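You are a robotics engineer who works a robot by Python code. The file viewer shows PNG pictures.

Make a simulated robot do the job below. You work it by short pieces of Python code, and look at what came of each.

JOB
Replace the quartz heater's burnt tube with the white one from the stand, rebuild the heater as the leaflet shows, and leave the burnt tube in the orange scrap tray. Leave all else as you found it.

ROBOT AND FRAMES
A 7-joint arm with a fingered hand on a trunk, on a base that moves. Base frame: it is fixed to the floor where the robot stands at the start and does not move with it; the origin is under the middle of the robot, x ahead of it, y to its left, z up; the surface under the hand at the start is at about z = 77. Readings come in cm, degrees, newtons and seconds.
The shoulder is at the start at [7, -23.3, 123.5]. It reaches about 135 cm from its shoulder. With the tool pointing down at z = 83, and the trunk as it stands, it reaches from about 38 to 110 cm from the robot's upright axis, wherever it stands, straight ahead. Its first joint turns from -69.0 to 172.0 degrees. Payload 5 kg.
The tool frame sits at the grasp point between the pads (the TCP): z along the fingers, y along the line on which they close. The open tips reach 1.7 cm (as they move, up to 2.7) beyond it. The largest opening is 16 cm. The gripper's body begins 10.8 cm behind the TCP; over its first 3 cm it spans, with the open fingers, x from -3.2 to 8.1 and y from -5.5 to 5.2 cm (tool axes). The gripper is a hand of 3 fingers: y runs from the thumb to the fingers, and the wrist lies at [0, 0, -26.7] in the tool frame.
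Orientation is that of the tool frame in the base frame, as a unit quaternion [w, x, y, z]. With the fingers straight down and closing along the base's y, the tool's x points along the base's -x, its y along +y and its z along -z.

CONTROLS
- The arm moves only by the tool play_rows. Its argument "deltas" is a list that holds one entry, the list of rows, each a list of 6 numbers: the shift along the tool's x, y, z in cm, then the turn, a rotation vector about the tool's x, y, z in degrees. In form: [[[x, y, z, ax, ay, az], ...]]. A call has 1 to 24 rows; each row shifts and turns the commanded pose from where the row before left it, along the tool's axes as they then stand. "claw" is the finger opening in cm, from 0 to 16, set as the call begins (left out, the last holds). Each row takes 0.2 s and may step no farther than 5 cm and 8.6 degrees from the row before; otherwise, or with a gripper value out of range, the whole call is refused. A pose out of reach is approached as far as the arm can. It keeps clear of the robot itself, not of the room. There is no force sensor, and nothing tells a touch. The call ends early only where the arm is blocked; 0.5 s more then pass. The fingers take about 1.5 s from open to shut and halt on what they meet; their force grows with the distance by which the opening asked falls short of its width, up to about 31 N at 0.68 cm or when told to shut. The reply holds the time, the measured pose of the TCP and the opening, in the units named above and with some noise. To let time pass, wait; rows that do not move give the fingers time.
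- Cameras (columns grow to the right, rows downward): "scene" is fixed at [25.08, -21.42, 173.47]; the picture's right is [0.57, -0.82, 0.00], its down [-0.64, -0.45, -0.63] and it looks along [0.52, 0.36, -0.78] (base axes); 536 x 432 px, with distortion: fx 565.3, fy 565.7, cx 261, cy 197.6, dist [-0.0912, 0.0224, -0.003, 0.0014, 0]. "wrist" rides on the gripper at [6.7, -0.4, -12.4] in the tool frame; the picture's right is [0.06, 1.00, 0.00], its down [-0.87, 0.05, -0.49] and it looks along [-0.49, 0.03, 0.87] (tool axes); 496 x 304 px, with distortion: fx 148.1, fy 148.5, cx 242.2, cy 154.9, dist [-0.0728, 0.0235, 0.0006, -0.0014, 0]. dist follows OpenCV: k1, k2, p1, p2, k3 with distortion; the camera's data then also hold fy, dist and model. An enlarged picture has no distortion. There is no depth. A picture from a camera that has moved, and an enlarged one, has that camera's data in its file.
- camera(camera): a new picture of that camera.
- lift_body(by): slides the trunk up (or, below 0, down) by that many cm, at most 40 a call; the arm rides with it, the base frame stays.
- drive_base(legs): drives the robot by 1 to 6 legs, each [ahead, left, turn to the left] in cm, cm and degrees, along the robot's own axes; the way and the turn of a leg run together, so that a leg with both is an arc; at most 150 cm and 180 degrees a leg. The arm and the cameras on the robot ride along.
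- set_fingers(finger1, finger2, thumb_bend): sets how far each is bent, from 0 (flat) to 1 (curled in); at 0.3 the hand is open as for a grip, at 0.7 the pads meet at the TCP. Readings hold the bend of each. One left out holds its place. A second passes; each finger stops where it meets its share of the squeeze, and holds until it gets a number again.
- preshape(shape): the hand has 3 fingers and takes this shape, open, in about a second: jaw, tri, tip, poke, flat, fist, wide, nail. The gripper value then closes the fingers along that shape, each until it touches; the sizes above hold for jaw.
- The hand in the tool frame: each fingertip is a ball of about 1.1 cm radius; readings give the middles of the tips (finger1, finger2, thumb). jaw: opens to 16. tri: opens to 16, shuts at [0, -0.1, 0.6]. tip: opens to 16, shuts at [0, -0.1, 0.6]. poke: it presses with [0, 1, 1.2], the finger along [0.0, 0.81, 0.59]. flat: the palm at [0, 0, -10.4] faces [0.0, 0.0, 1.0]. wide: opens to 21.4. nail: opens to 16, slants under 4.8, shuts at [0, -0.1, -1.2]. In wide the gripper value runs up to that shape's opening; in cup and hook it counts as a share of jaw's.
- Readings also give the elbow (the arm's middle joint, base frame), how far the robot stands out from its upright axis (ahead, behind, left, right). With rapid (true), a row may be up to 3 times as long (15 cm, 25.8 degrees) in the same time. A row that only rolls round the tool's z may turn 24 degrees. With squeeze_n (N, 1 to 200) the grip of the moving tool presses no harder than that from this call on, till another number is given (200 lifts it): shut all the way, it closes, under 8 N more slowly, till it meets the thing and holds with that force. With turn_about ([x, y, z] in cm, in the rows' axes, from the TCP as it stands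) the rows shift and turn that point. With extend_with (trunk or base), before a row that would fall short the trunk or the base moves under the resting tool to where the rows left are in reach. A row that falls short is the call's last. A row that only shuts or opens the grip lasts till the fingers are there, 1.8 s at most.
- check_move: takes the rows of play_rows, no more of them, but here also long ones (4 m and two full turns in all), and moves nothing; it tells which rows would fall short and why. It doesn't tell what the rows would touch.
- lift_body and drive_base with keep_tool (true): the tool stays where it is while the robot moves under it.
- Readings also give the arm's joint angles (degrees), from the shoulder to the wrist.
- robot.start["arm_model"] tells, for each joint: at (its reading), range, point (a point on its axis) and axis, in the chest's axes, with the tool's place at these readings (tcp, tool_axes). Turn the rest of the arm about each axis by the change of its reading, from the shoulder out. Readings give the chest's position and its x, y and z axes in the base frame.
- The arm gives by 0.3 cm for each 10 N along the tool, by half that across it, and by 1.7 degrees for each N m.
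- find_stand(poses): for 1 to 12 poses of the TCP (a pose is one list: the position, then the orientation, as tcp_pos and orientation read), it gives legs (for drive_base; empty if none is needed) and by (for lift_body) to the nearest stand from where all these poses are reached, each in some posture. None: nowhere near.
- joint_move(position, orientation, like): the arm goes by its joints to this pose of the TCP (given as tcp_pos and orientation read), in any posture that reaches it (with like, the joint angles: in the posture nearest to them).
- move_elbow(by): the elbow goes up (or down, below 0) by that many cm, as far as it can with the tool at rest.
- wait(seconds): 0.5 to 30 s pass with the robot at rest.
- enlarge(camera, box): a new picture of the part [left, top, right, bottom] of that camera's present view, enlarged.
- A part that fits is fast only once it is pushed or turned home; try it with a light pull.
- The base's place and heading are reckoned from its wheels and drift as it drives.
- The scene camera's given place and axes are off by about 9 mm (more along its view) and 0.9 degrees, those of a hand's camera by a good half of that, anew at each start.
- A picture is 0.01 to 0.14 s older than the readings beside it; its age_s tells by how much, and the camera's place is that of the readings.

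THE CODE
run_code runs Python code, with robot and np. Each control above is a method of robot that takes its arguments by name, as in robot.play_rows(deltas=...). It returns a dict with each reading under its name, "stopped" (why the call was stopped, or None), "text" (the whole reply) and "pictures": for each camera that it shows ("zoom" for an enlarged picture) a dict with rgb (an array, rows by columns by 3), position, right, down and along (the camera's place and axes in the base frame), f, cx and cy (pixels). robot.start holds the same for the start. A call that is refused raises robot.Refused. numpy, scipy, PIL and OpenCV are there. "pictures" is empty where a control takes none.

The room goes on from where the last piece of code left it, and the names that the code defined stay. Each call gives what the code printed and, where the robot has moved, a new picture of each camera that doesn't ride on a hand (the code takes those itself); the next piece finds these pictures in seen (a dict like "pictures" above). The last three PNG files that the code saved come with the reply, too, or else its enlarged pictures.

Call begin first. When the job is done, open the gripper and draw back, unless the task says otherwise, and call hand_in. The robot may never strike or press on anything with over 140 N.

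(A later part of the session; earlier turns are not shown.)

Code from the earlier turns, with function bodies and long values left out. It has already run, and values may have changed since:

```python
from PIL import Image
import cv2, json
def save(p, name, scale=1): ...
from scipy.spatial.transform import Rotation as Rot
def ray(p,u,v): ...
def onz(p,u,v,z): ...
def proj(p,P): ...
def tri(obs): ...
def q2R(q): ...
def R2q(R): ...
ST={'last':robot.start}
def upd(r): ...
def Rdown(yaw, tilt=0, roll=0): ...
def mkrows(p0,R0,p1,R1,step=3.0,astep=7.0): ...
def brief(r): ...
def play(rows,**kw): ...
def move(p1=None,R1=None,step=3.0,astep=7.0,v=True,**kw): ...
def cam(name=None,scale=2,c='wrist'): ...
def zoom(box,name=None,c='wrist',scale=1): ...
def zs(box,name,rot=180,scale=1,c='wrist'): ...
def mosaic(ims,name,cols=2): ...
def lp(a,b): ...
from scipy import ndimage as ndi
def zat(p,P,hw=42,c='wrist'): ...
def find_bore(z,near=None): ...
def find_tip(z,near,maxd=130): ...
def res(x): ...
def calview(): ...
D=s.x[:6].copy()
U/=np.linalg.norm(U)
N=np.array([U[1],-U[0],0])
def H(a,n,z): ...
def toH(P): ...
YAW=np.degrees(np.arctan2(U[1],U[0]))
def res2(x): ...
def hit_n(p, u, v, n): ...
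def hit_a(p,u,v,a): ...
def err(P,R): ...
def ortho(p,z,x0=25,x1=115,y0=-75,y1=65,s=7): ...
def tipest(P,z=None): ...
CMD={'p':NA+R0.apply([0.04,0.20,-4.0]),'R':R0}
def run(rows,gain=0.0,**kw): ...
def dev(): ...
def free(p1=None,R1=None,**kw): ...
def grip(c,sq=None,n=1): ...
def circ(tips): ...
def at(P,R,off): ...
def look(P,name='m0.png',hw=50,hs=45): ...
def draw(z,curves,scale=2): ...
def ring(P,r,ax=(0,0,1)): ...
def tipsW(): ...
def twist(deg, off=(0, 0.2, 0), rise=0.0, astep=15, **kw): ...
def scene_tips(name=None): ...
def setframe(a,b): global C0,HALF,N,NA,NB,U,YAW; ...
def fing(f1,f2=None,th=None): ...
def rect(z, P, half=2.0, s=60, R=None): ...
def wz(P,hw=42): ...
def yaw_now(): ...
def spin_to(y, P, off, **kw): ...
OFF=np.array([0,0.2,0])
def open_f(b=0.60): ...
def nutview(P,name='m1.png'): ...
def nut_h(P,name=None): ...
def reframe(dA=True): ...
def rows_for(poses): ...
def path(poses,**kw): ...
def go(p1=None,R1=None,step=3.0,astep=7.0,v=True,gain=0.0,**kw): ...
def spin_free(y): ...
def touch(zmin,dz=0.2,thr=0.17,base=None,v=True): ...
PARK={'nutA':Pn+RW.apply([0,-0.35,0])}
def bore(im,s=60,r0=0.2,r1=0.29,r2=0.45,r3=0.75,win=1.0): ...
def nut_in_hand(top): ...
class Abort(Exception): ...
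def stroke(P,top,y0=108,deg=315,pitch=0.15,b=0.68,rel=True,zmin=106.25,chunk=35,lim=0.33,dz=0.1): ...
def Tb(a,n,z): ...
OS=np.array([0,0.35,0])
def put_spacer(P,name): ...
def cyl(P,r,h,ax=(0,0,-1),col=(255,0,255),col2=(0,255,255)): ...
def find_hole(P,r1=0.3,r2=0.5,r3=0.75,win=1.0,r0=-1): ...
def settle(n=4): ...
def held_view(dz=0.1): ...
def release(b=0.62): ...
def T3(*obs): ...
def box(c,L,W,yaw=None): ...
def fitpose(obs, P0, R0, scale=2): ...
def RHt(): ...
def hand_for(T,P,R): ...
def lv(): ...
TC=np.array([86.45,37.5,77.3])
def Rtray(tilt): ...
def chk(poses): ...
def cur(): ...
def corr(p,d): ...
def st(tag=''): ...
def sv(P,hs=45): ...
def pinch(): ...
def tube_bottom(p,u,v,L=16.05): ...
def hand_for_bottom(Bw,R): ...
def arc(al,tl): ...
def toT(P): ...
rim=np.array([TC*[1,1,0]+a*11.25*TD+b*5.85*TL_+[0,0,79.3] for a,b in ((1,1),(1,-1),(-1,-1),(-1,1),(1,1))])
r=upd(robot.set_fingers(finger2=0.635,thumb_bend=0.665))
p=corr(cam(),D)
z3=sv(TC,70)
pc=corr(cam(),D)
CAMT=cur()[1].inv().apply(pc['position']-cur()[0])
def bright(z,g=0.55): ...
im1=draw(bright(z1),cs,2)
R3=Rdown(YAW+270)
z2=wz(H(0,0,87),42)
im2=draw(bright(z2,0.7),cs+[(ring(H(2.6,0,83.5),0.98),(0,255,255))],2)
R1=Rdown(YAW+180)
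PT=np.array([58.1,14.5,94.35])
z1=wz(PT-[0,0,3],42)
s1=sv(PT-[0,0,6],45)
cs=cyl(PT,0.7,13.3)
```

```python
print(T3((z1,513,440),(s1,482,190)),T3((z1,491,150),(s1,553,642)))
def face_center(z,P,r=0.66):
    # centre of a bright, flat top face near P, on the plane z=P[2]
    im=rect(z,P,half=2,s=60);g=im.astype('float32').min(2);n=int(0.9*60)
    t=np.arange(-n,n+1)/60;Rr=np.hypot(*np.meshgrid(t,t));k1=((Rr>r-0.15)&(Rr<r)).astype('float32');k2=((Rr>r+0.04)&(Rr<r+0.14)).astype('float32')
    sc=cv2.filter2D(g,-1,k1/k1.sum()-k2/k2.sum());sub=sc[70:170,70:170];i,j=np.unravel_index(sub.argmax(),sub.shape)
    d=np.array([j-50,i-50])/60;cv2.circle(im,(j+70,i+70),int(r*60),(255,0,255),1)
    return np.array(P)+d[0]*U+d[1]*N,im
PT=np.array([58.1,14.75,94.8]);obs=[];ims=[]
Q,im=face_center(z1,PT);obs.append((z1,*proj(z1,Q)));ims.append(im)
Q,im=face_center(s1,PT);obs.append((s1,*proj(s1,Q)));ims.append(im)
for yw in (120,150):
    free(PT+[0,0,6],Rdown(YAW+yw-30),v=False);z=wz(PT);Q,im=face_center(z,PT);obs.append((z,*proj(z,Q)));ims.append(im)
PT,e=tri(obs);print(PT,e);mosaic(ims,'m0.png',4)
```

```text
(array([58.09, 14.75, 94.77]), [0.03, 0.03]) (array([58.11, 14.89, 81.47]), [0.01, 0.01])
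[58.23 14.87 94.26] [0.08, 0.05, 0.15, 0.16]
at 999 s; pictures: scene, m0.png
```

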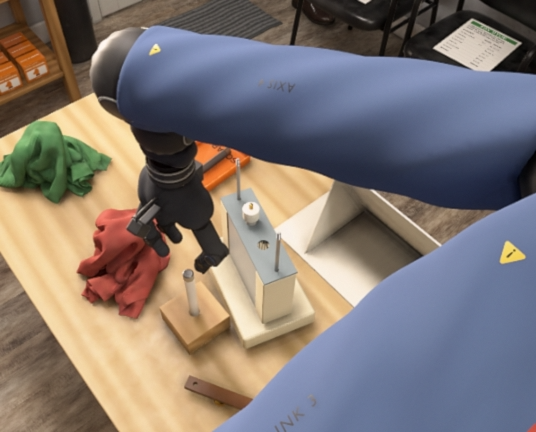

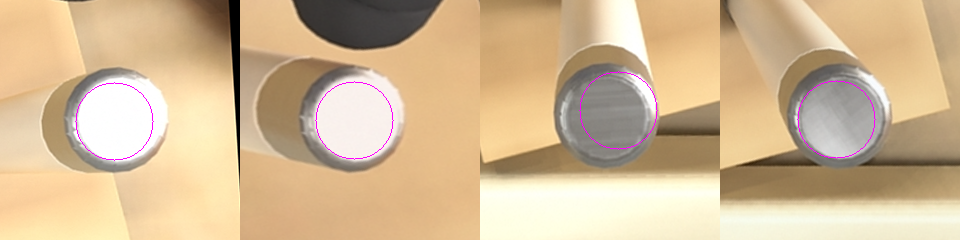

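```python
PT=np.array([58.11,14.79,94.75]);R1=Rdown(YAW+180);OT=np.array([0,0.3,0])
free(at(PT+[0,0,4],R1,OT),R1,claw=3.2,squeeze_n=10)
go(at(PT+[0,0,-0.6],R1,OT),step=0.8)
z=wz(PT);Q,im0=face_center(z,PT);off=R1.inv().apply(Q-cur()[0]);print(off)
if np.linalg.norm((off-OT)[:2])>0.12: go(CMD['p']+R1.apply((off-OT)*[0.8,0.8,0]))
fing(0.67,0.67,0.665);fing(0.695,0.695,0.688);settle()
z1=wz(PT-[0,0,2],42)
go(CMD['p']+[0,0,2],step=0.25);print(ST['last']['fingertips'])
z2=wz(PT+[0,0,0],42)
mosaic([im0,z1['rgb'],z2['rgb']],'m0.png',2)
```

```text
t=1001 tcp [58.31 14.69 98.73] dev [-0.04  0.05 -0.02] [-0.01  0.2   0.04] gap 3.13 J7 42.3 
 t=1002 tcp [58.36 14.54 94.19] dev [-0.01 -0.09  0.04] [-0.11  0.14 -0.12] gap 3.13 J7 42.6 
[-0.    0.36 -0.56]
fing [0.66, 0.67, 0.66] [[1.59, 1.77, 0.7], [-1.51, 1.75, 0.72], [0.04, -2.03, 0.46]] gap 2.57 dev [ 0.   -0.11  0.06] (array([0.05, 0.18]), np.float64(1.1119891284806318))
fing [0.69, 0.69, 0.68] [[1.52, 1.12, 0.7], [-1.51, 1.2, 0.6], [0.0, -1.61, 0.45]] gap 1.75 dev [ 0.   -0.12  0.04] (array([-0.02,  0.19]), np.float64(0.6997492141422954))
settled [[1.48, 1.32, 0.72], [-1.51, 1.2, 0.6], [0.0, -1.61, 0.45]] [0.69, 0.69, 0.68] [ 0.   -0.11  0.04]
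 t=1008 tcp [58.45 14.61 96.03] dev [ 0.08 -0.02 -0.12] [-0.06  0.04 -0.12] gap 1.73 J7 42.5 
[[1.48, 1.32, 0.72], [-1.49, 1.29, 0.55], [0.0, -1.61, 0.45]]
at 1008 s; pictures: scene, m0.png
```

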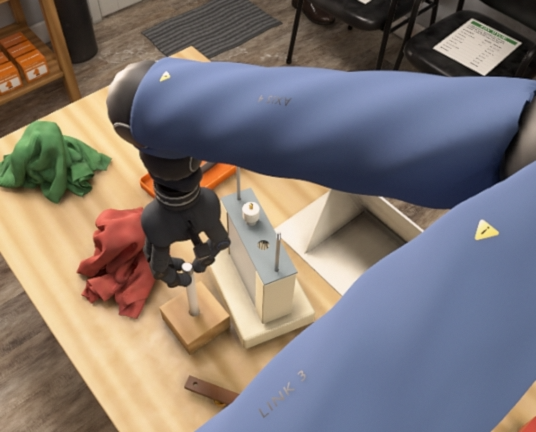

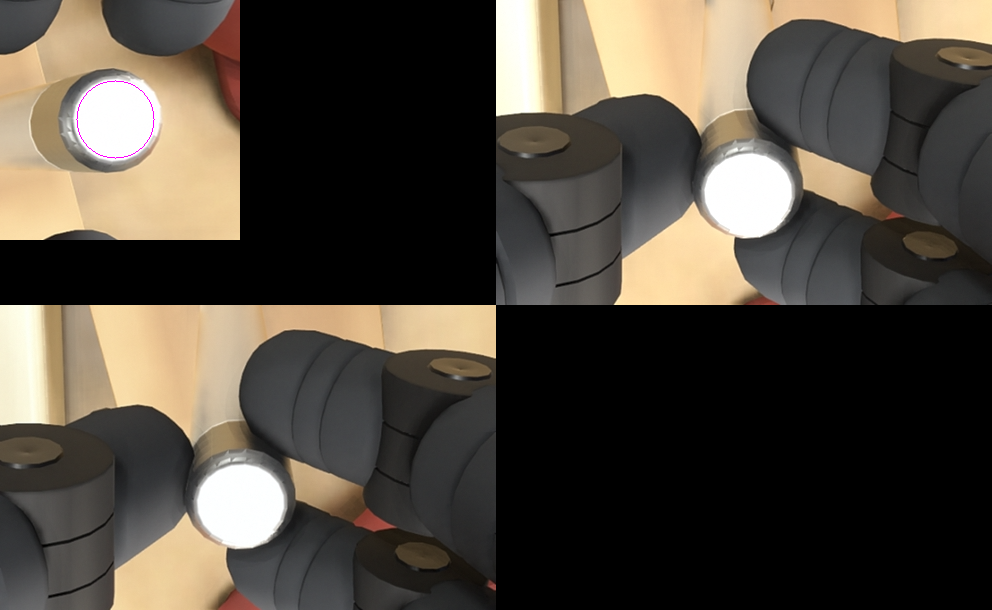

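```python
go(CMD['p']+[0,0,4],step=0.4)
free([CMD['p'][0],CMD['p'][1],118.5],step=1.5)
HOLE=H(-2.56,0.08,95.3)
free(at([HOLE[0],HOLE[1],118.5],R1,[0,0.24,0]),R1,step=1.2)
free(at([HOLE[0],HOLE[1],113.0],R1,[0,0.24,0]),R1,step=0.8)
def tube_views(name='m0.png'):
    p,R=cur();top=p+R.apply([0,0.24,-0.58]);bot=top+R.apply([0,0,17.0])
    zt=wz(top,30);zb=wz(bot,25);st_=sv(top,35);sb=sv(bot,35)
    cs=[(ring(top,0.68),(255,0,255)),(ring(bot+[0,0,0.17],0.85),(0,255,255)),(ring(HOLE,0.96),(0,255,0))]
    mosaic([draw(q,cs,1) for q in (zt,st_,zb,sb)],name);return zt,st_,zb,sb
zt,st_,zb,sb=tube_views()
```

```text
t=1010 tcp [ 58.36  14.74 100.19] dev [-0.01  0.11  0.04] [-0.06  0.04 -0.12] gap 1.7 J7 42.3 
 t=1013 tcp [ 58.42  14.69 118.46] dev [ 0.04  0.05 -0.03] [-0.05  0.03 -0.1 ] gap 1.7 J7 37.0 
 t=1016 tcp [ 69.29   7.82 118.53] dev [-0.01  0.06  0.02] [ 0.06 -0.2  -0.09] gap 1.68 J7 19.9 
 t=1018 tcp [ 69.33   7.85 112.95] dev [ 0.02  0.09 -0.04] [ 0.01 -0.24 -0.16] gap 1.68 J7 22.7
at 1018 s; pictures: scene, m0.png
```

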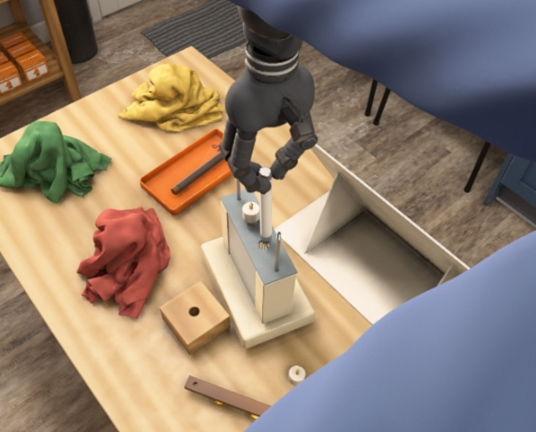

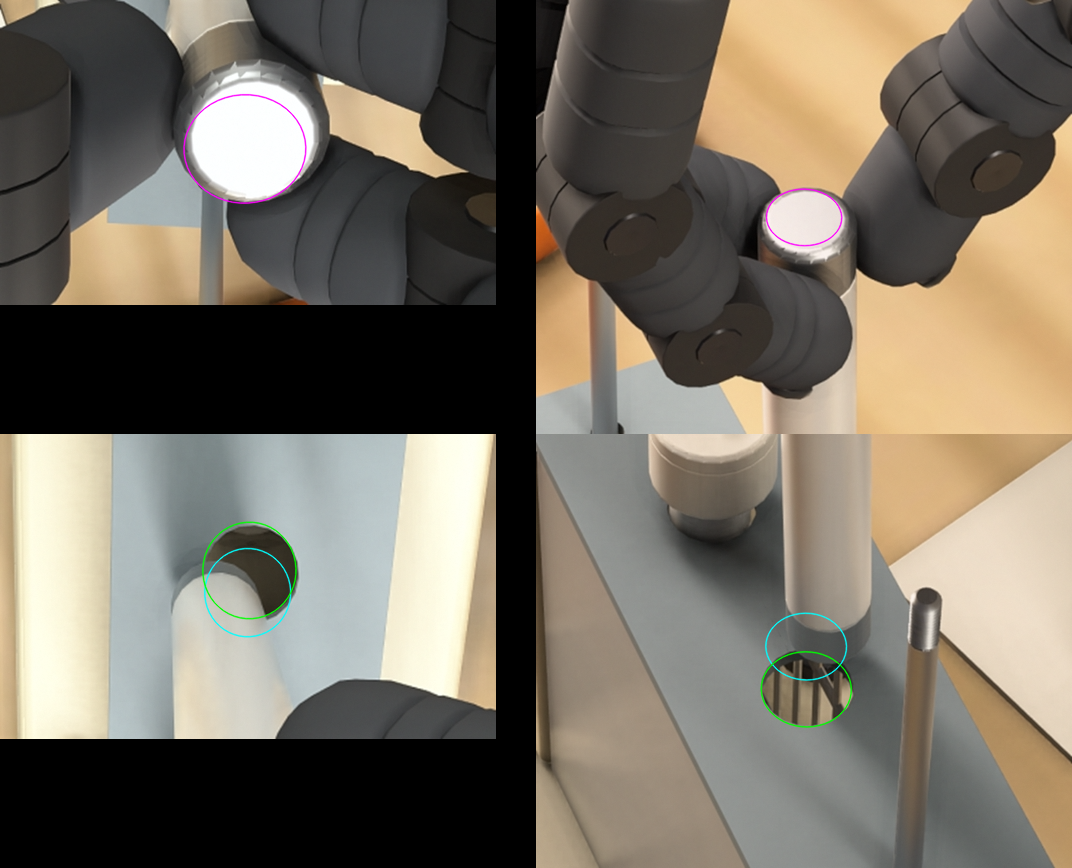

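```python
bot,e=tri([(zb,215.5,172),(sb,293,199)]);top,e2=tri([(zt,250,141),(st_,269,218)])
print(toH(bot),e,toH(top),e2,np.linalg.norm(top-bot))
p,R=cur();TOPT=R.inv().apply(top-p);BOTT=R.inv().apply(bot-p);print(TOPT,BOTT)
ax=(bot-top)/np.linalg.norm(bot-top);rv=np.cross(ax,[0,0,-1]);print(np.degrees(rv))
Rn=Rot.from_rotvec(rv)*CMD['R']
d0=dev()[0]
go(at(np.r_[HOLE[:2],96.2],Rn,BOTT),Rn,step=0.3,astep=0.6)
def tube_views(name='m0.png',sc=1):
    p,R=cur();top=p+R.apply(TOPT);bot=p+R.apply(BOTT)
    zb=wz(bot,25);st_=sv(top,35);sb=sv(bot,35)
    cs=[(ring(top,0.68),(255,0,255)),(ring(bot,0.85),(0,255,255)),(ring(HOLE,0.96),(0,255,0))]
    ideal=[(ring(np.r_[HOLE[:2],top[2]],0.68),(255,255,0)),(ring(np.r_[HOLE[:2],bot[2]],0.85),(255,255,0))]
    print('model top',toH(top),'bot',toH(bot))
    mosaic([draw(q,cs+ideal,sc) for q in (zb,sb,st_)],name);return zb,sb,st_
zb,sb,st_=tube_views()
```

```text
[-2.08  0.76 96.38] [0.04, 0.04] [ -2.65  -0.   113.71] [0.01, 0.01] 17.355691501866403
[ 0.19  0.29 -0.76] [-0.34 -0.41 16.58]
[-0.3   3.14  0.  ]
 t=1020 tcp [ 69.39   8.   112.76] dev [-0.09  0.11 -0.01] [ 0.11  0.06 -0.11] gap 1.68 J7 20.6 
model top [ -2.47   0.01 113.54] bot [-2.49 -0.08 96.18]
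at 1020 s; pictures: scene, m0.png
```

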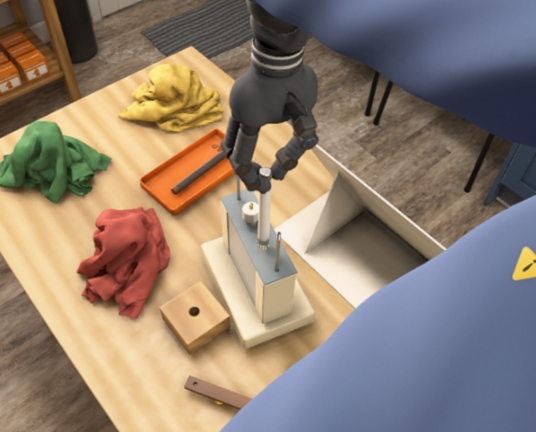

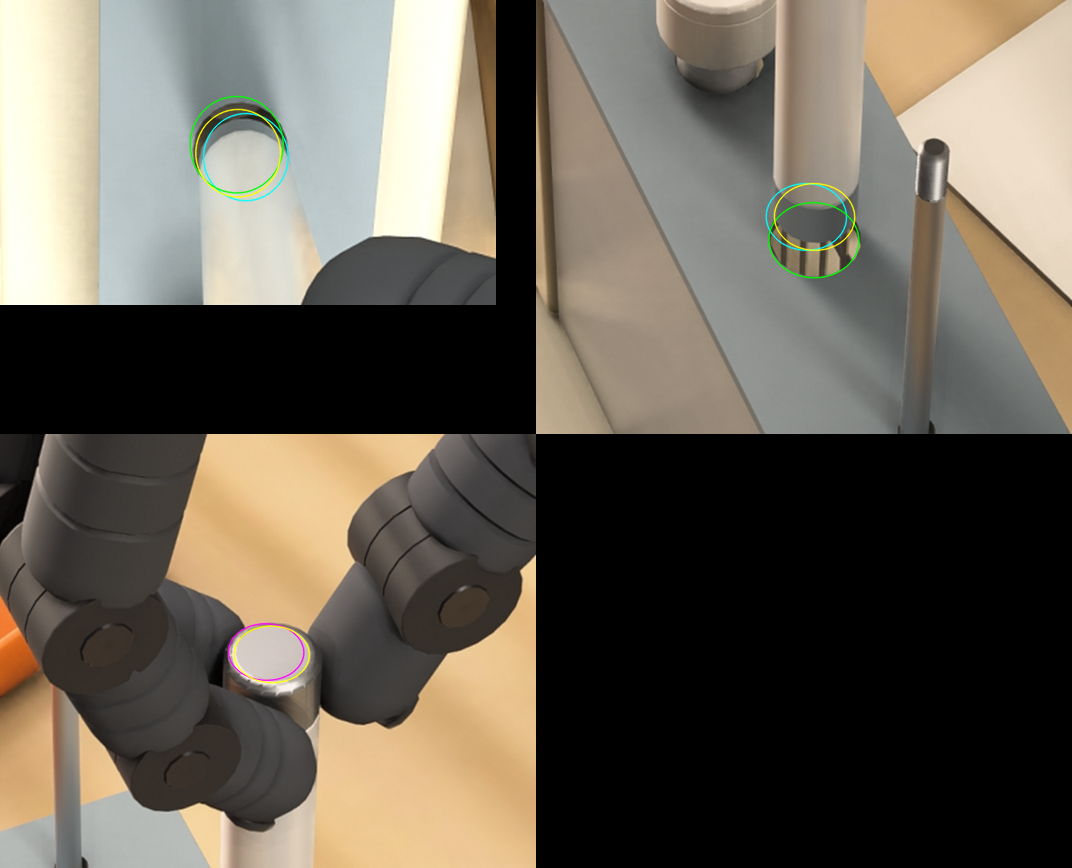

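```python
go(CMD['p']+[0,0,-0.6],step=0.15)
zb,sb,st_=tube_views('m1.png')
go(CMD['p']+[0,0,-1.0],step=0.1);print(ST['last']['fingertips'])
zb,sb,st_=tube_views('m0.png')
```

```text
t=1021 tcp [ 69.38   7.9  112.11] dev [-0.1   0.01 -0.06] [ 0.05  0.16 -0.1 ] gap 1.68 J7 20.9 
model top [ -2.56   0.05 112.89] bot [-2.61 -0.05 95.53]
 t=1023 tcp [ 69.5    7.97 111.17] dev [ 0.02  0.09 -0.  ] [ 0.11  0.06 -0.11] gap 1.68 J7 21.3 
[[1.48, 1.32, 0.72], [-1.49, 1.29, 0.55], [-0.05, -1.5, 0.46]]
model top [ -2.44   0.12 111.95] bot [-2.46  0.03 94.59]
at 1023 s; pictures: scene, m1.png, m0.png
```

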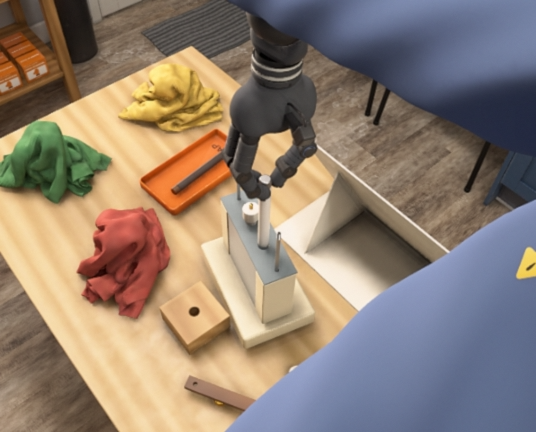

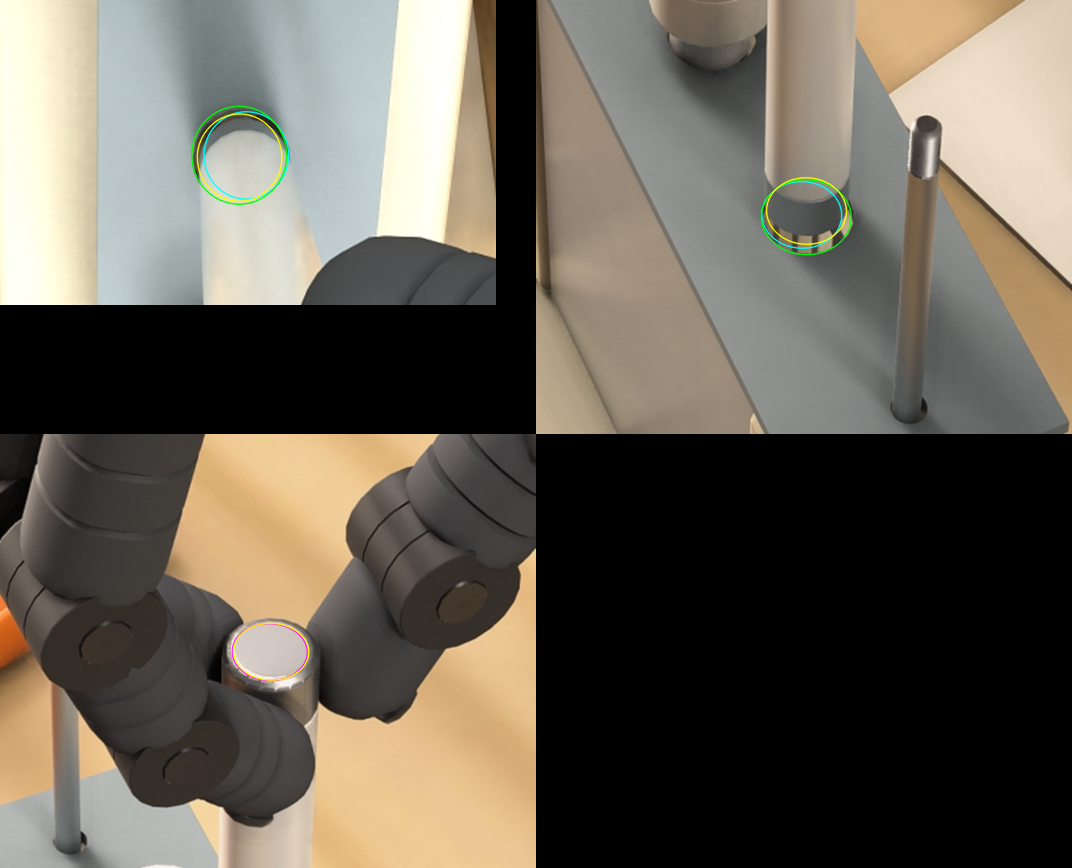

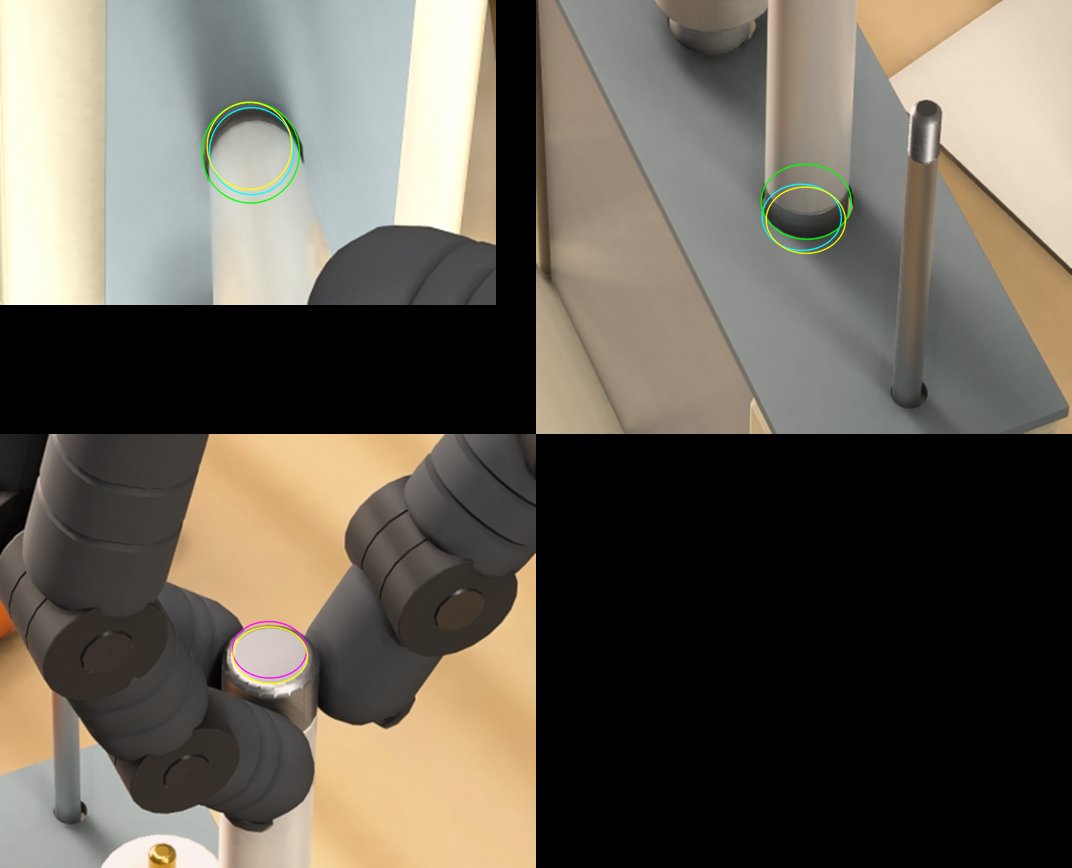

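```python
def top_in_hand():
    z=zoom([242-30,146-18,242+30,146+19]);g=z['rgb'].min(2)
    return z['rgb']
ref=top_in_hand()
def shift_of(im):
    t=cv2.cvtColor(ref,cv2.COLOR_RGB2GRAY);g=cv2.cvtColor(im,cv2.COLOR_RGB2GRAY)
    out=[]
    for a in (t,g):
        m=ndi.binary_opening(a>235,iterations=4);lab,n=ndi.label(m)
        if n==0: return None
        k=1+np.argmax(ndi.sum(m,lab,range(1,n+1)));ys,xs=np.nonzero(lab==k);out.append(np.array([xs.mean(),ys.mean(),np.sqrt(len(xs)/np.pi)]))
    return out[1]-out[0]
go(CMD['p']-0.05*U-0.03*N+[0,0,-5.5],step=0.35);print(shift_of(top_in_hand()))
go([CMD['p'][0],CMD['p'][1],100.5],step=0.35);print(shift_of(top_in_hand()))
zb,sb,st_=tube_views('m1.png')
ims=[ref]
while CMD['p'][2]>98.1:
    go(CMD['p']-[0,0,0.3],step=0.1,v=False);im=top_in_hand();s=shift_of(im);print(CMD['p'][2].round(2),dev()[0],s)
    if dev()[0][2]>0.22 or s is None or abs(s[1])>7: break
mosaic([ref,im,sv(H(-2.6,0,98),35)['rgb']],'m0.png')
```

```text
t=1027 tcp [ 69.47   7.87 105.62] dev [ 0.04  0.01 -0.06] [ 0.05  0.16 -0.26] gap 1.68 J7 23.3 
[ 0.27 -0.54 -1.24]
 t=1030 tcp [ 69.4    7.81 100.52] dev [-0.03 -0.04  0.02] [0.02 0.01 0.15] gap 1.68 J7 24.5 
[ 0.54  0.01 -0.43]
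model top [ -2.63   0.12 101.3 ] bot [-2.66  0.06 83.94]
100.2 [-0.09 -0.    0.  ] [ 0.55  0.09 -0.16]
99.9 [-0.07 -0.02  0.09] [ 0.59  0.05 -0.24]
99.6 [0.01 0.   0.03] [ 0.62 -0.   -0.14]
99.3 [-0.09 -0.1   0.09] [-8.21  0.19 -0.31]
99.0 [-0.07 -0.    0.04] [ 9.39 -1.14 -0.6 ]
98.7 [-0.01  0.06  0.04] [ 3.87 -2.29 -0.33]
98.4 [-0.03  0.01 -0.01] [ 4.15 -2.64 -1.11]
98.1 [-0.01 -0.04  0.05] [ 4.42 -1.82 -0.4 ]
at 1038 s; pictures: scene, m1.png, m0.png
```

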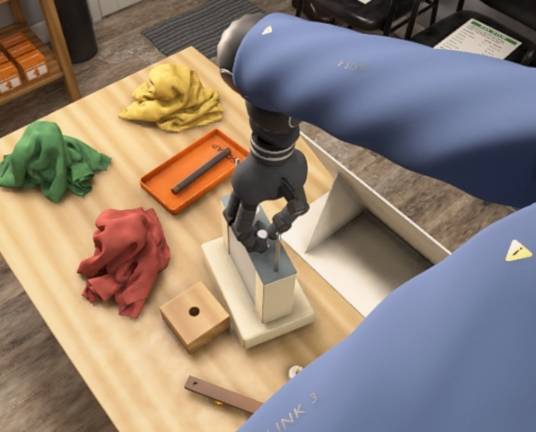

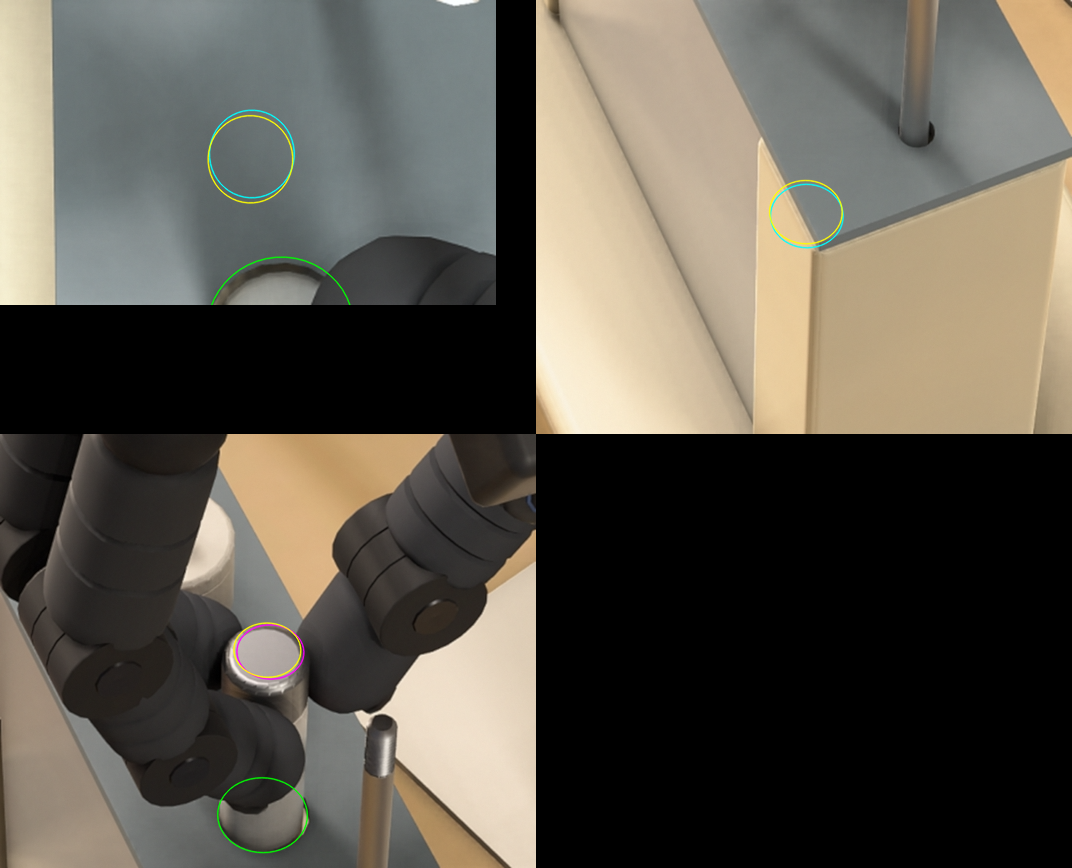

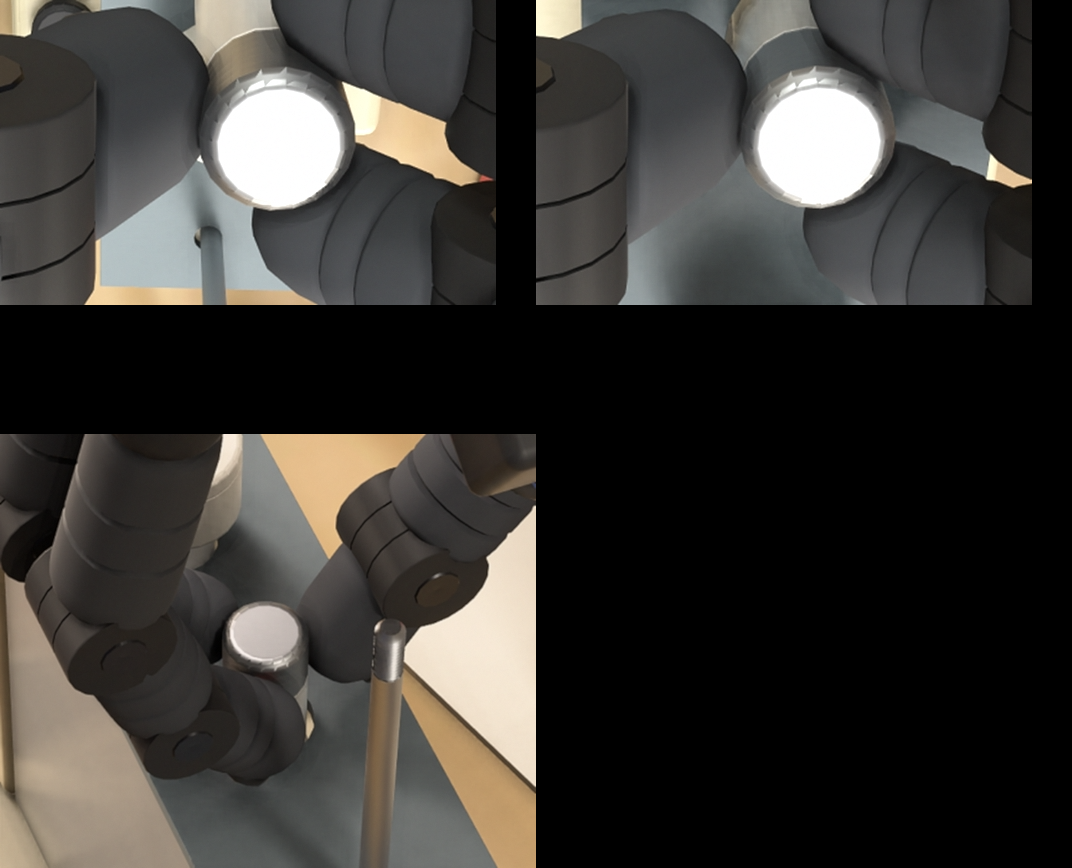

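```python
for k in range(4):
    go(CMD['p']-[0,0,0.15],step=0.08,v=False);im=top_in_hand();s=shift_of(im);print(CMD['p'][2].round(2),dev()[0],s)
    if dev()[0][2]>0.2 or s is None or abs(s[1])>5: break
release(0.62)
go(CMD['p']+[0,0,5],Rdown(YAW+180),step=0.8)
Pc=H(-2.6,0.05,98.55)
z1=wz(Pc,42)
free(H(-2.6,0,111),Rdown(YAW+180))
s1=sv(Pc,35)
free(H(-2.6,5,111),R3)
free(H(-1,7,105),R3)
z2=wz(H(0,0,90),55)
cs=[(ring(Pc,0.68),(255,0,255))]
mosaic([draw(z1,cs,1),draw(s1,cs,1)],'m0.png');Image.fromarray(draw(bright(z2,0.7),cs,2)).save('m1.png')
```

```text
97.95 [-0.11 -0.02  0.1 ] [ 5.49  0.08 -1.1 ]
97.8 [-0.05 -0.02  0.01] [1.23 6.05 0.05]
 t=1044 tcp [ 69.3    7.86 102.85] dev [-0.12  0.    0.05] [-0.33  0.36  0.1 ] gap 4.13 J7 25.4 
 t=1045 tcp [ 68.91   7.85 110.99] dev [-0.09 -0.03 -0.01] [0.08 0.06 0.08] gap 4.16 J7 23.3 
 t=1048 tcp [ 73.28   5.21 111.1 ] dev [ 0.01 -0.06  0.09] [-0.15  0.24  0.17] gap 4.16 J7 -71.6 
 t=1049 tcp [ 75.67   5.53 104.95] dev [-0.12 -0.06 -0.04] [-0.15  0.11  0.14] gap 4.16 J7 -72.2
at 1049 s; pictures: scene, m0.png, m1.png
```

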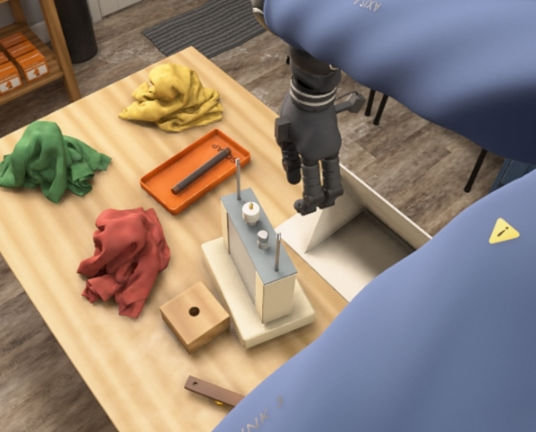

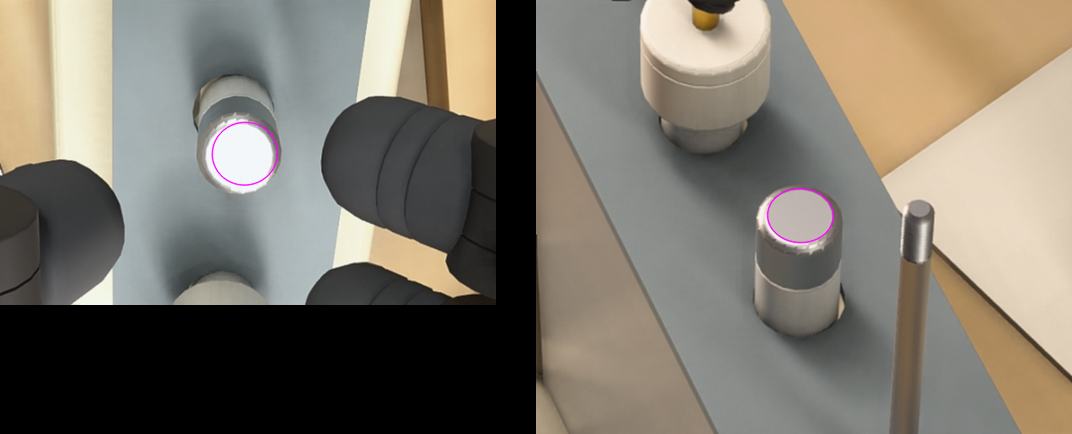

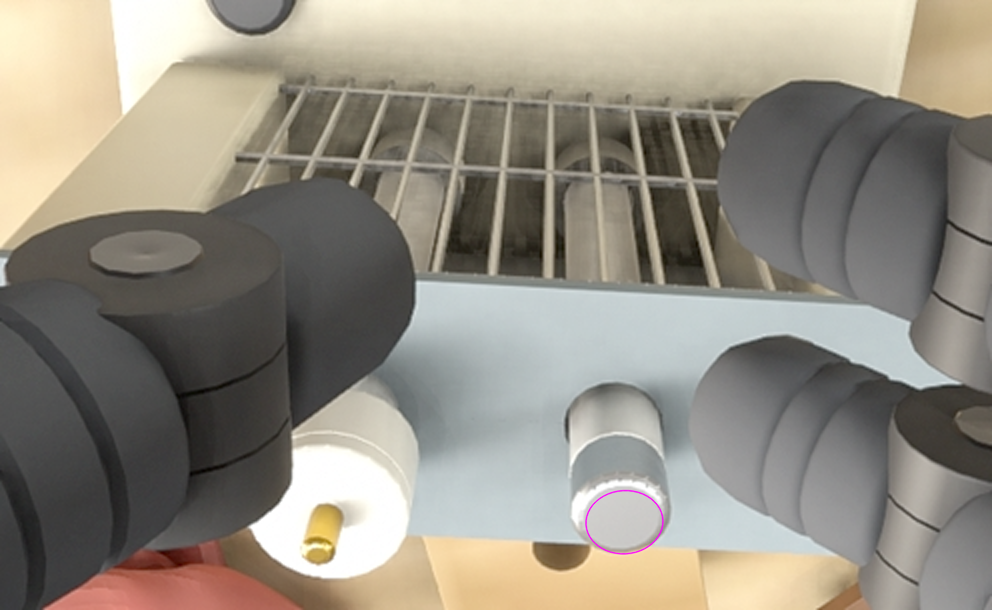

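```python
free(H(-1,5,112),R3,v=False)
R1=Rdown(YAW+180)
Pk=PARK['cap'].copy();Pk[2]=79.1
free([Pk[0],Pk[1],111],R1,claw=4.3)
free(at(Pk+[0,0,4],R1,OFF),R1)
z=wz(Pk);im0=rect(z,Pk,R=R1);cv2.circle(im0,(120,120),83,(255,0,255),1)
go(at(Pk+[0,0,0.8],R1,OFF),R1,step=0.8)
z=wz(Pk);im1=rect(z,Pk,R=R1);cv2.circle(im1,(120,120),83,(255,0,255),1)
mosaic([cv2.resize(i,None,fx=2,fy=2) for i in (im0,im1)],'m0.png')
```

```text
t=1054 tcp [ 59.88  -5.51 111.12] dev [ 0.04 -0.05  0.1 ] [-0.22  0.03  0.09] gap 4.24 J7 20.9 
 t=1057 tcp [60.09 -5.52 83.13] dev [0.08 0.03 0.02] [-0.1  -0.08 -0.01] gap 4.25 J7 21.9 
 t=1058 tcp [60.04 -5.58 79.91] dev [ 0.04 -0.03  0.01] [-0.1  -0.08 -0.01] gap 4.25 J7 21.1
at 1058 s; pictures: scene, m0.png
```

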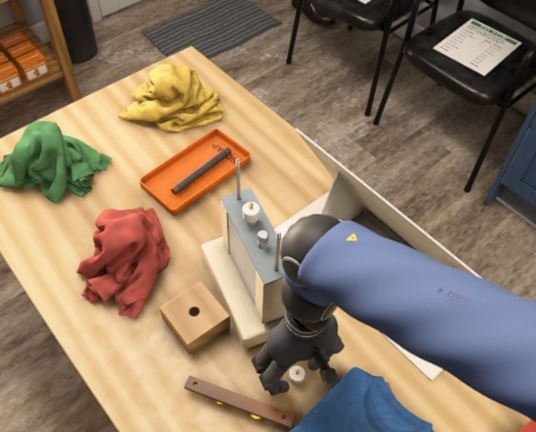

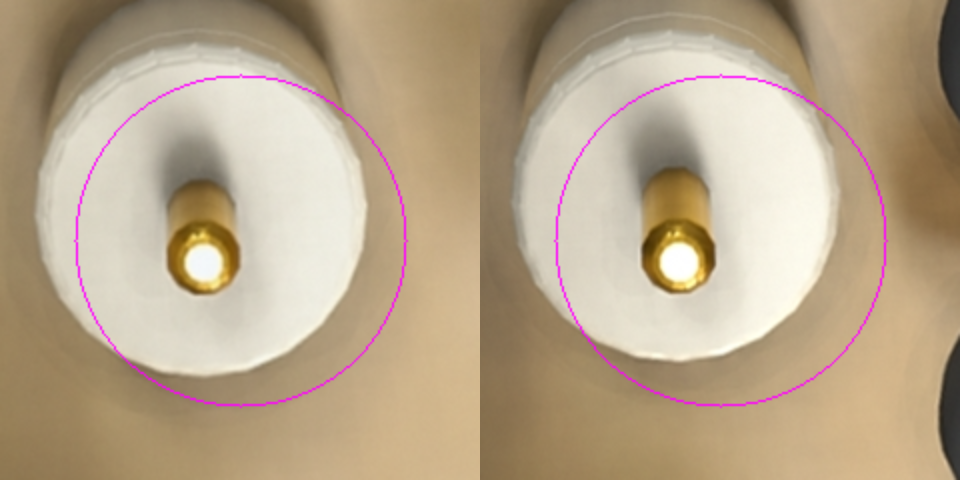

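```python
Pk=Pk+R1.apply([0.17,-0.33,0])
go(at([Pk[0],Pk[1],79.12],R1,OFF),R1,step=0.3)
fing(0.655);fing(0.675);settle()
go(CMD['p']+[0,0,1.5],step=0.3);im0=held_view(0.0)
free([CMD['p'][0],CMD['p'][1],110.5],step=2.5)
TT=H(-2.6,0.08,98.55)
free(at([TT[0],TT[1],110.5],R1,OFF),R1,step=2)
free(at([TT[0],TT[1],102.3],R1,OFF),R1,step=1.5)
p,R=cur();ct=p+R.apply([0,0.17,0.1])
z1=wz(ct-[0,0,1.5],42);s1=sv(ct-[0,0,1.5],40)
cs=cyl(ct,1.37,2.1)+[(ring(TT,0.68),(0,255,0)),(ring(HOLE,0.96),(0,255,0)),(ring(ct+[0,0,1.07],0.15),(0,0,255))]
mosaic([draw(z1,cs,2),draw(s1,cs,2)],'m0.png',1)
```

```text
t=1060 tcp [60.22 -5.89 79.23] dev [ 0.03 -0.02  0.11] [-0.1  -0.08 -0.01] gap 4.25 J7 20.3 
fing [0.65, 0.65, 0.65] [[1.46, 2.06, 0.71], [-1.53, 2.13, 0.8], [-0.11, -2.27, 0.49]] gap 3.13 dev [ 0.03 -0.01  0.13] (array([-0.08,  0.17]), np.float64(1.338970774044613))
fing [0.65, 0.66, 0.67] [[1.53, 1.91, 0.75], [-1.52, 1.99, 0.65], [0.03, -2.05, 0.6]] gap 2.77 dev [ 0.13 -0.    0.16] (array([-0.04,  0.24]), np.float64(1.1916091887926754))
settled [[1.53, 1.91, 0.75], [-1.52, 1.99, 0.65], [0.03, -2.05, 0.6]] [0.65, 0.66, 0.67] [ 0.12 -0.    0.16]
 t=1064 tcp [60.26 -5.88 80.69] dev [ 0.07 -0.01  0.07] [ 0.06 -0.13 -0.01] gap 2.76 J7 20.6 
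 t=1067 tcp [ 60.09  -5.65 110.53] dev [-0.09  0.19  0.03] [-0.03 -0.16 -0.01] gap 2.79 J7 20.5 
 t=1070 tcp [ 69.38   7.87 110.6 ] dev [0.12 0.11 0.09] [-0.08 -0.05 -0.01] gap 2.79 J7 23.3 
 t=1073 tcp [ 69.35   7.77 102.31] dev [0.09 0.02 0.01] [ 0.07 -0.08 -0.  ] gap 2.79 J7 25.7
at 1073 s; pictures: scene, m0.png
```

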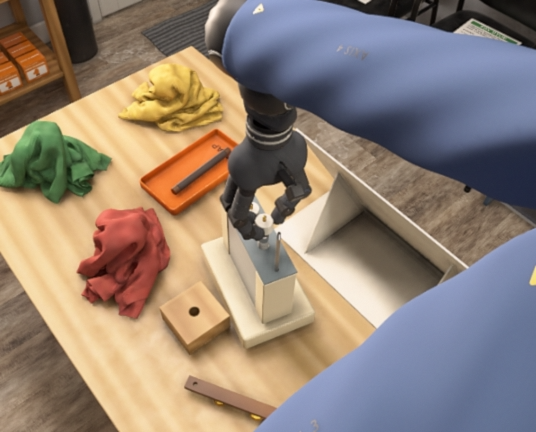

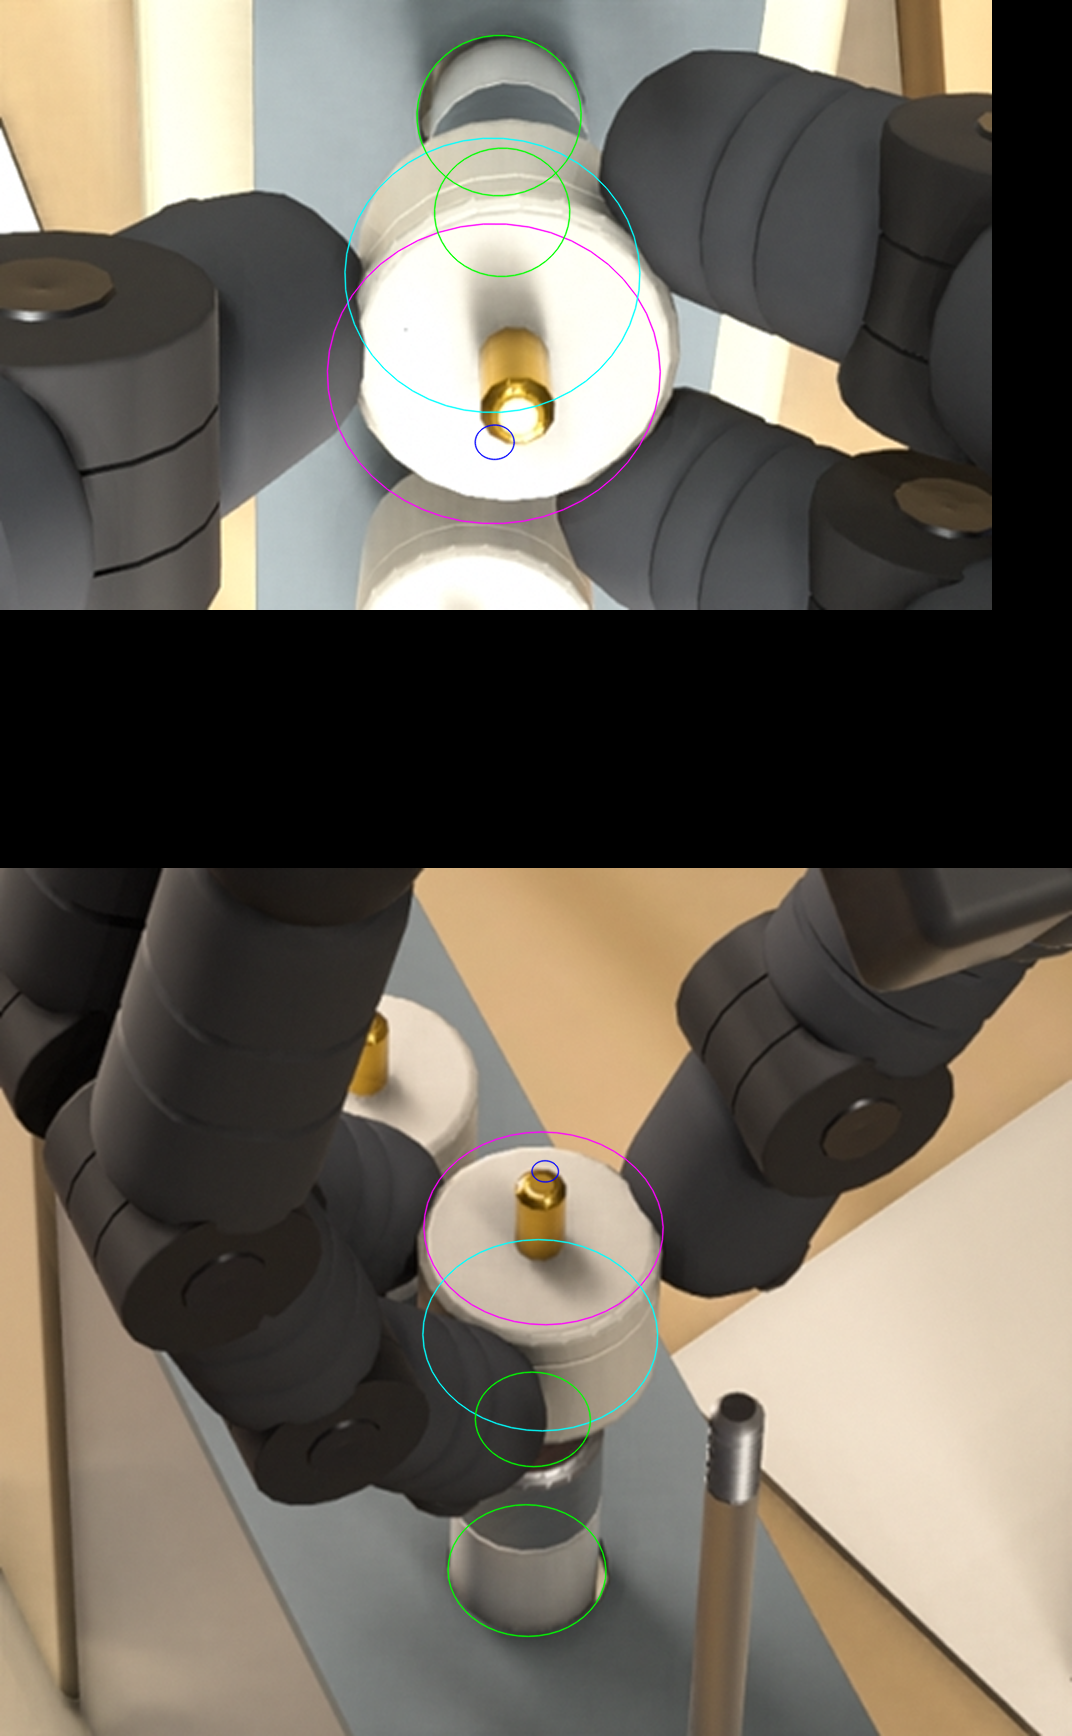

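```python
pin,e=T3((z1,517,418),(s1,541,314));ctr,e2=T3((z1,517,354),(s1,540,370));print(toH(pin),e,toH(ctr),e2)
off=(TT-(pin+ctr)/2)*[1,1,0];print(toH(TT),off@U,off@N)
hz=(pin[2]-1.07+ctr[2])/2
go(CMD['p']+off+[0,0,100.85-hz],step=0.3)
def capviews():
    z1=wz(TT+[0,0,0.5],42);s1=sv(TT+[0,0,0.5],40);zc=hz2()
    cs=cyl(np.r_[TT[:2],zc],1.37,2.1)+[(ring(HOLE,0.96),(0,255,0))]
    return [draw(z1,cs,1),draw(s1,cs,1)]
zc0=CMD['p'][2]-100.85
hz2=lambda: CMD['p'][2]-zc0
ims=capviews()
go(CMD['p']-[0,0,0.6],step=0.1);print(ST['last']['fingertips'])
ims+=capviews()
mosaic(ims,'m0.png')
```

```text
[ -2.81   0.02 103.48] [0.03, 0.03] [ -2.87   0.   102.5 ] [0.03, 0.03]
[-2.6   0.08 98.55] 0.24185505877534924 0.06656768969689825
 t=1074 tcp [ 69.5    7.79 100.76] dev [ 0.05 -0.12  0.06] [-0.09 -0.03 -0.  ] gap 2.79 J7 25.8 
 t=1076 tcp [ 69.41   7.92 100.1 ] dev [-0.04  0.01 -0.  ] [-0.09 -0.03 -0.  ] gap 2.79 J7 25.8 
[[1.53, 1.91, 0.75], [-1.52, 1.99, 0.65], [0.03, -2.05, 0.6]]
at 1076 s; pictures: scene, m0.png
```

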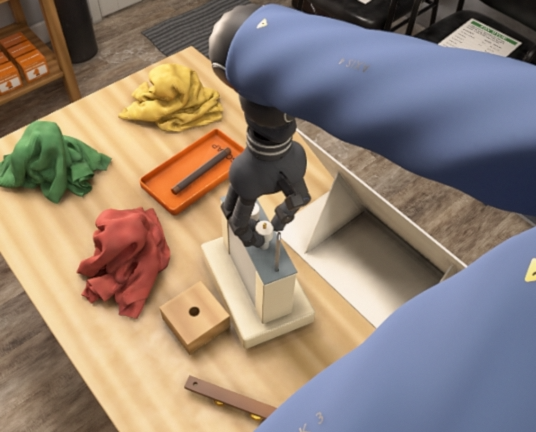

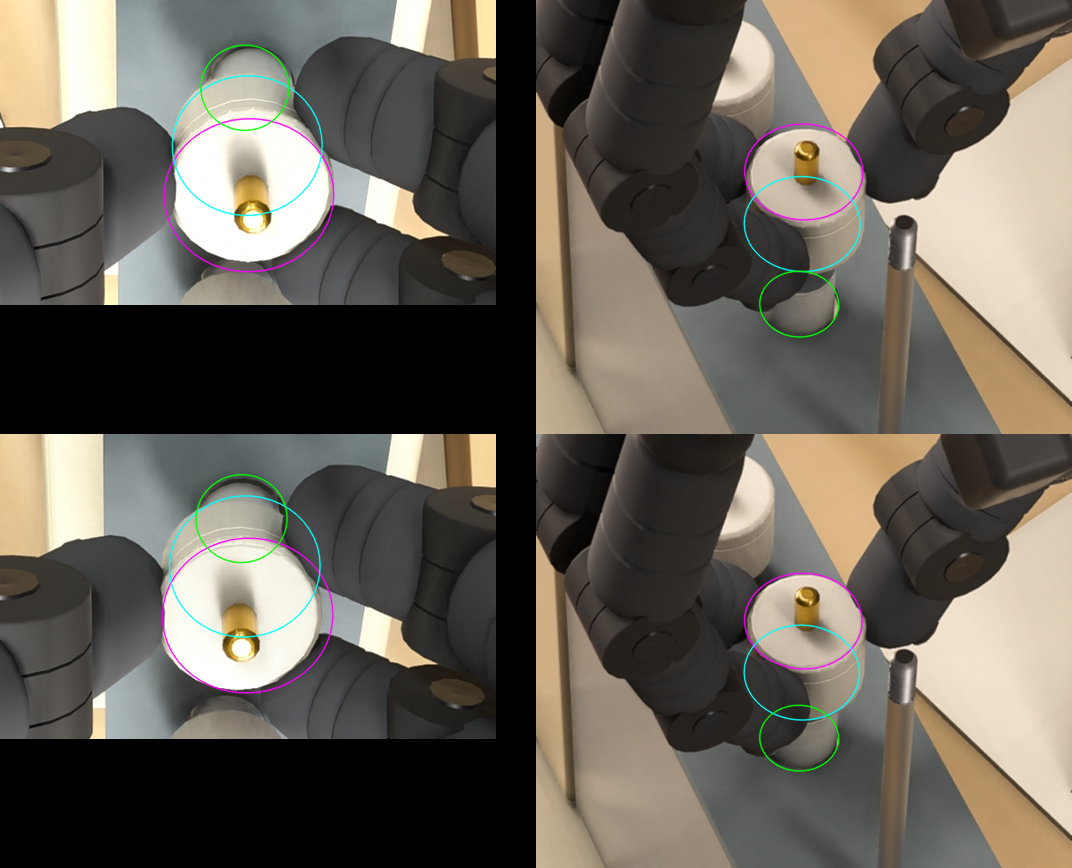

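```python
go(CMD['p']-[0,0,0.9],step=0.1)
touch(CMD['p'][2]-0.65,0.15,0.15,base=0)
release(0.62)
go(CMD['p']+[0,0,5],step=0.8)
free(H(0,0,108),R1)
zw=wz(H(0,0,99),55);sZ=sv(H(0,0,99),45)
cs=[]
for a_ in (-2.6,2.6): cs+=cyl(H(a_,0.08,99.0),1.39,2.1)+[(ring(H(a_,0.08,100.07),0.15),(0,0,255))]
mosaic([draw(zw,cs,2),draw(sZ,cs,2)],'m0.png',1)
```

```text
t=1078 tcp [69.53  7.77 99.14] dev [ 0.08 -0.14 -0.06] [-0.09 -0.03 -0.  ] gap 2.79 J7 26.0 
  cmd 99.05 meas 99.1 [-0.04 -0.    0.05] [[1.53, 1.91, 0.75], [-1.52, 1.99, 0.65], [0.03, -2.05, 0.6]]
  cmd 98.90 meas 99.03 [0.02 0.1  0.13] [[1.53, 1.91, 0.75], [-1.52, 1.99, 0.65], [0.03, -2.05, 0.6]]
  cmd 98.75 meas 99.08 [0.05 0.07 0.33] [[1.53, 1.91, 0.75], [-1.51, 1.83, 0.68], [0.03, -2.05, 0.6]]
 t=1083 tcp [ 69.38   7.78 103.79] dev [-0.07 -0.13  0.04] [-0.09 -0.03 -0.  ] gap 4.2 J7 25.2 
 t=1084 tcp [ 70.22  10.03 107.86] dev [-0.12 -0.07 -0.12] [-0.11 -0.16 -0.  ] gap 4.2 J7 24.7
at 1084 s; pictures: scene, m0.png
```

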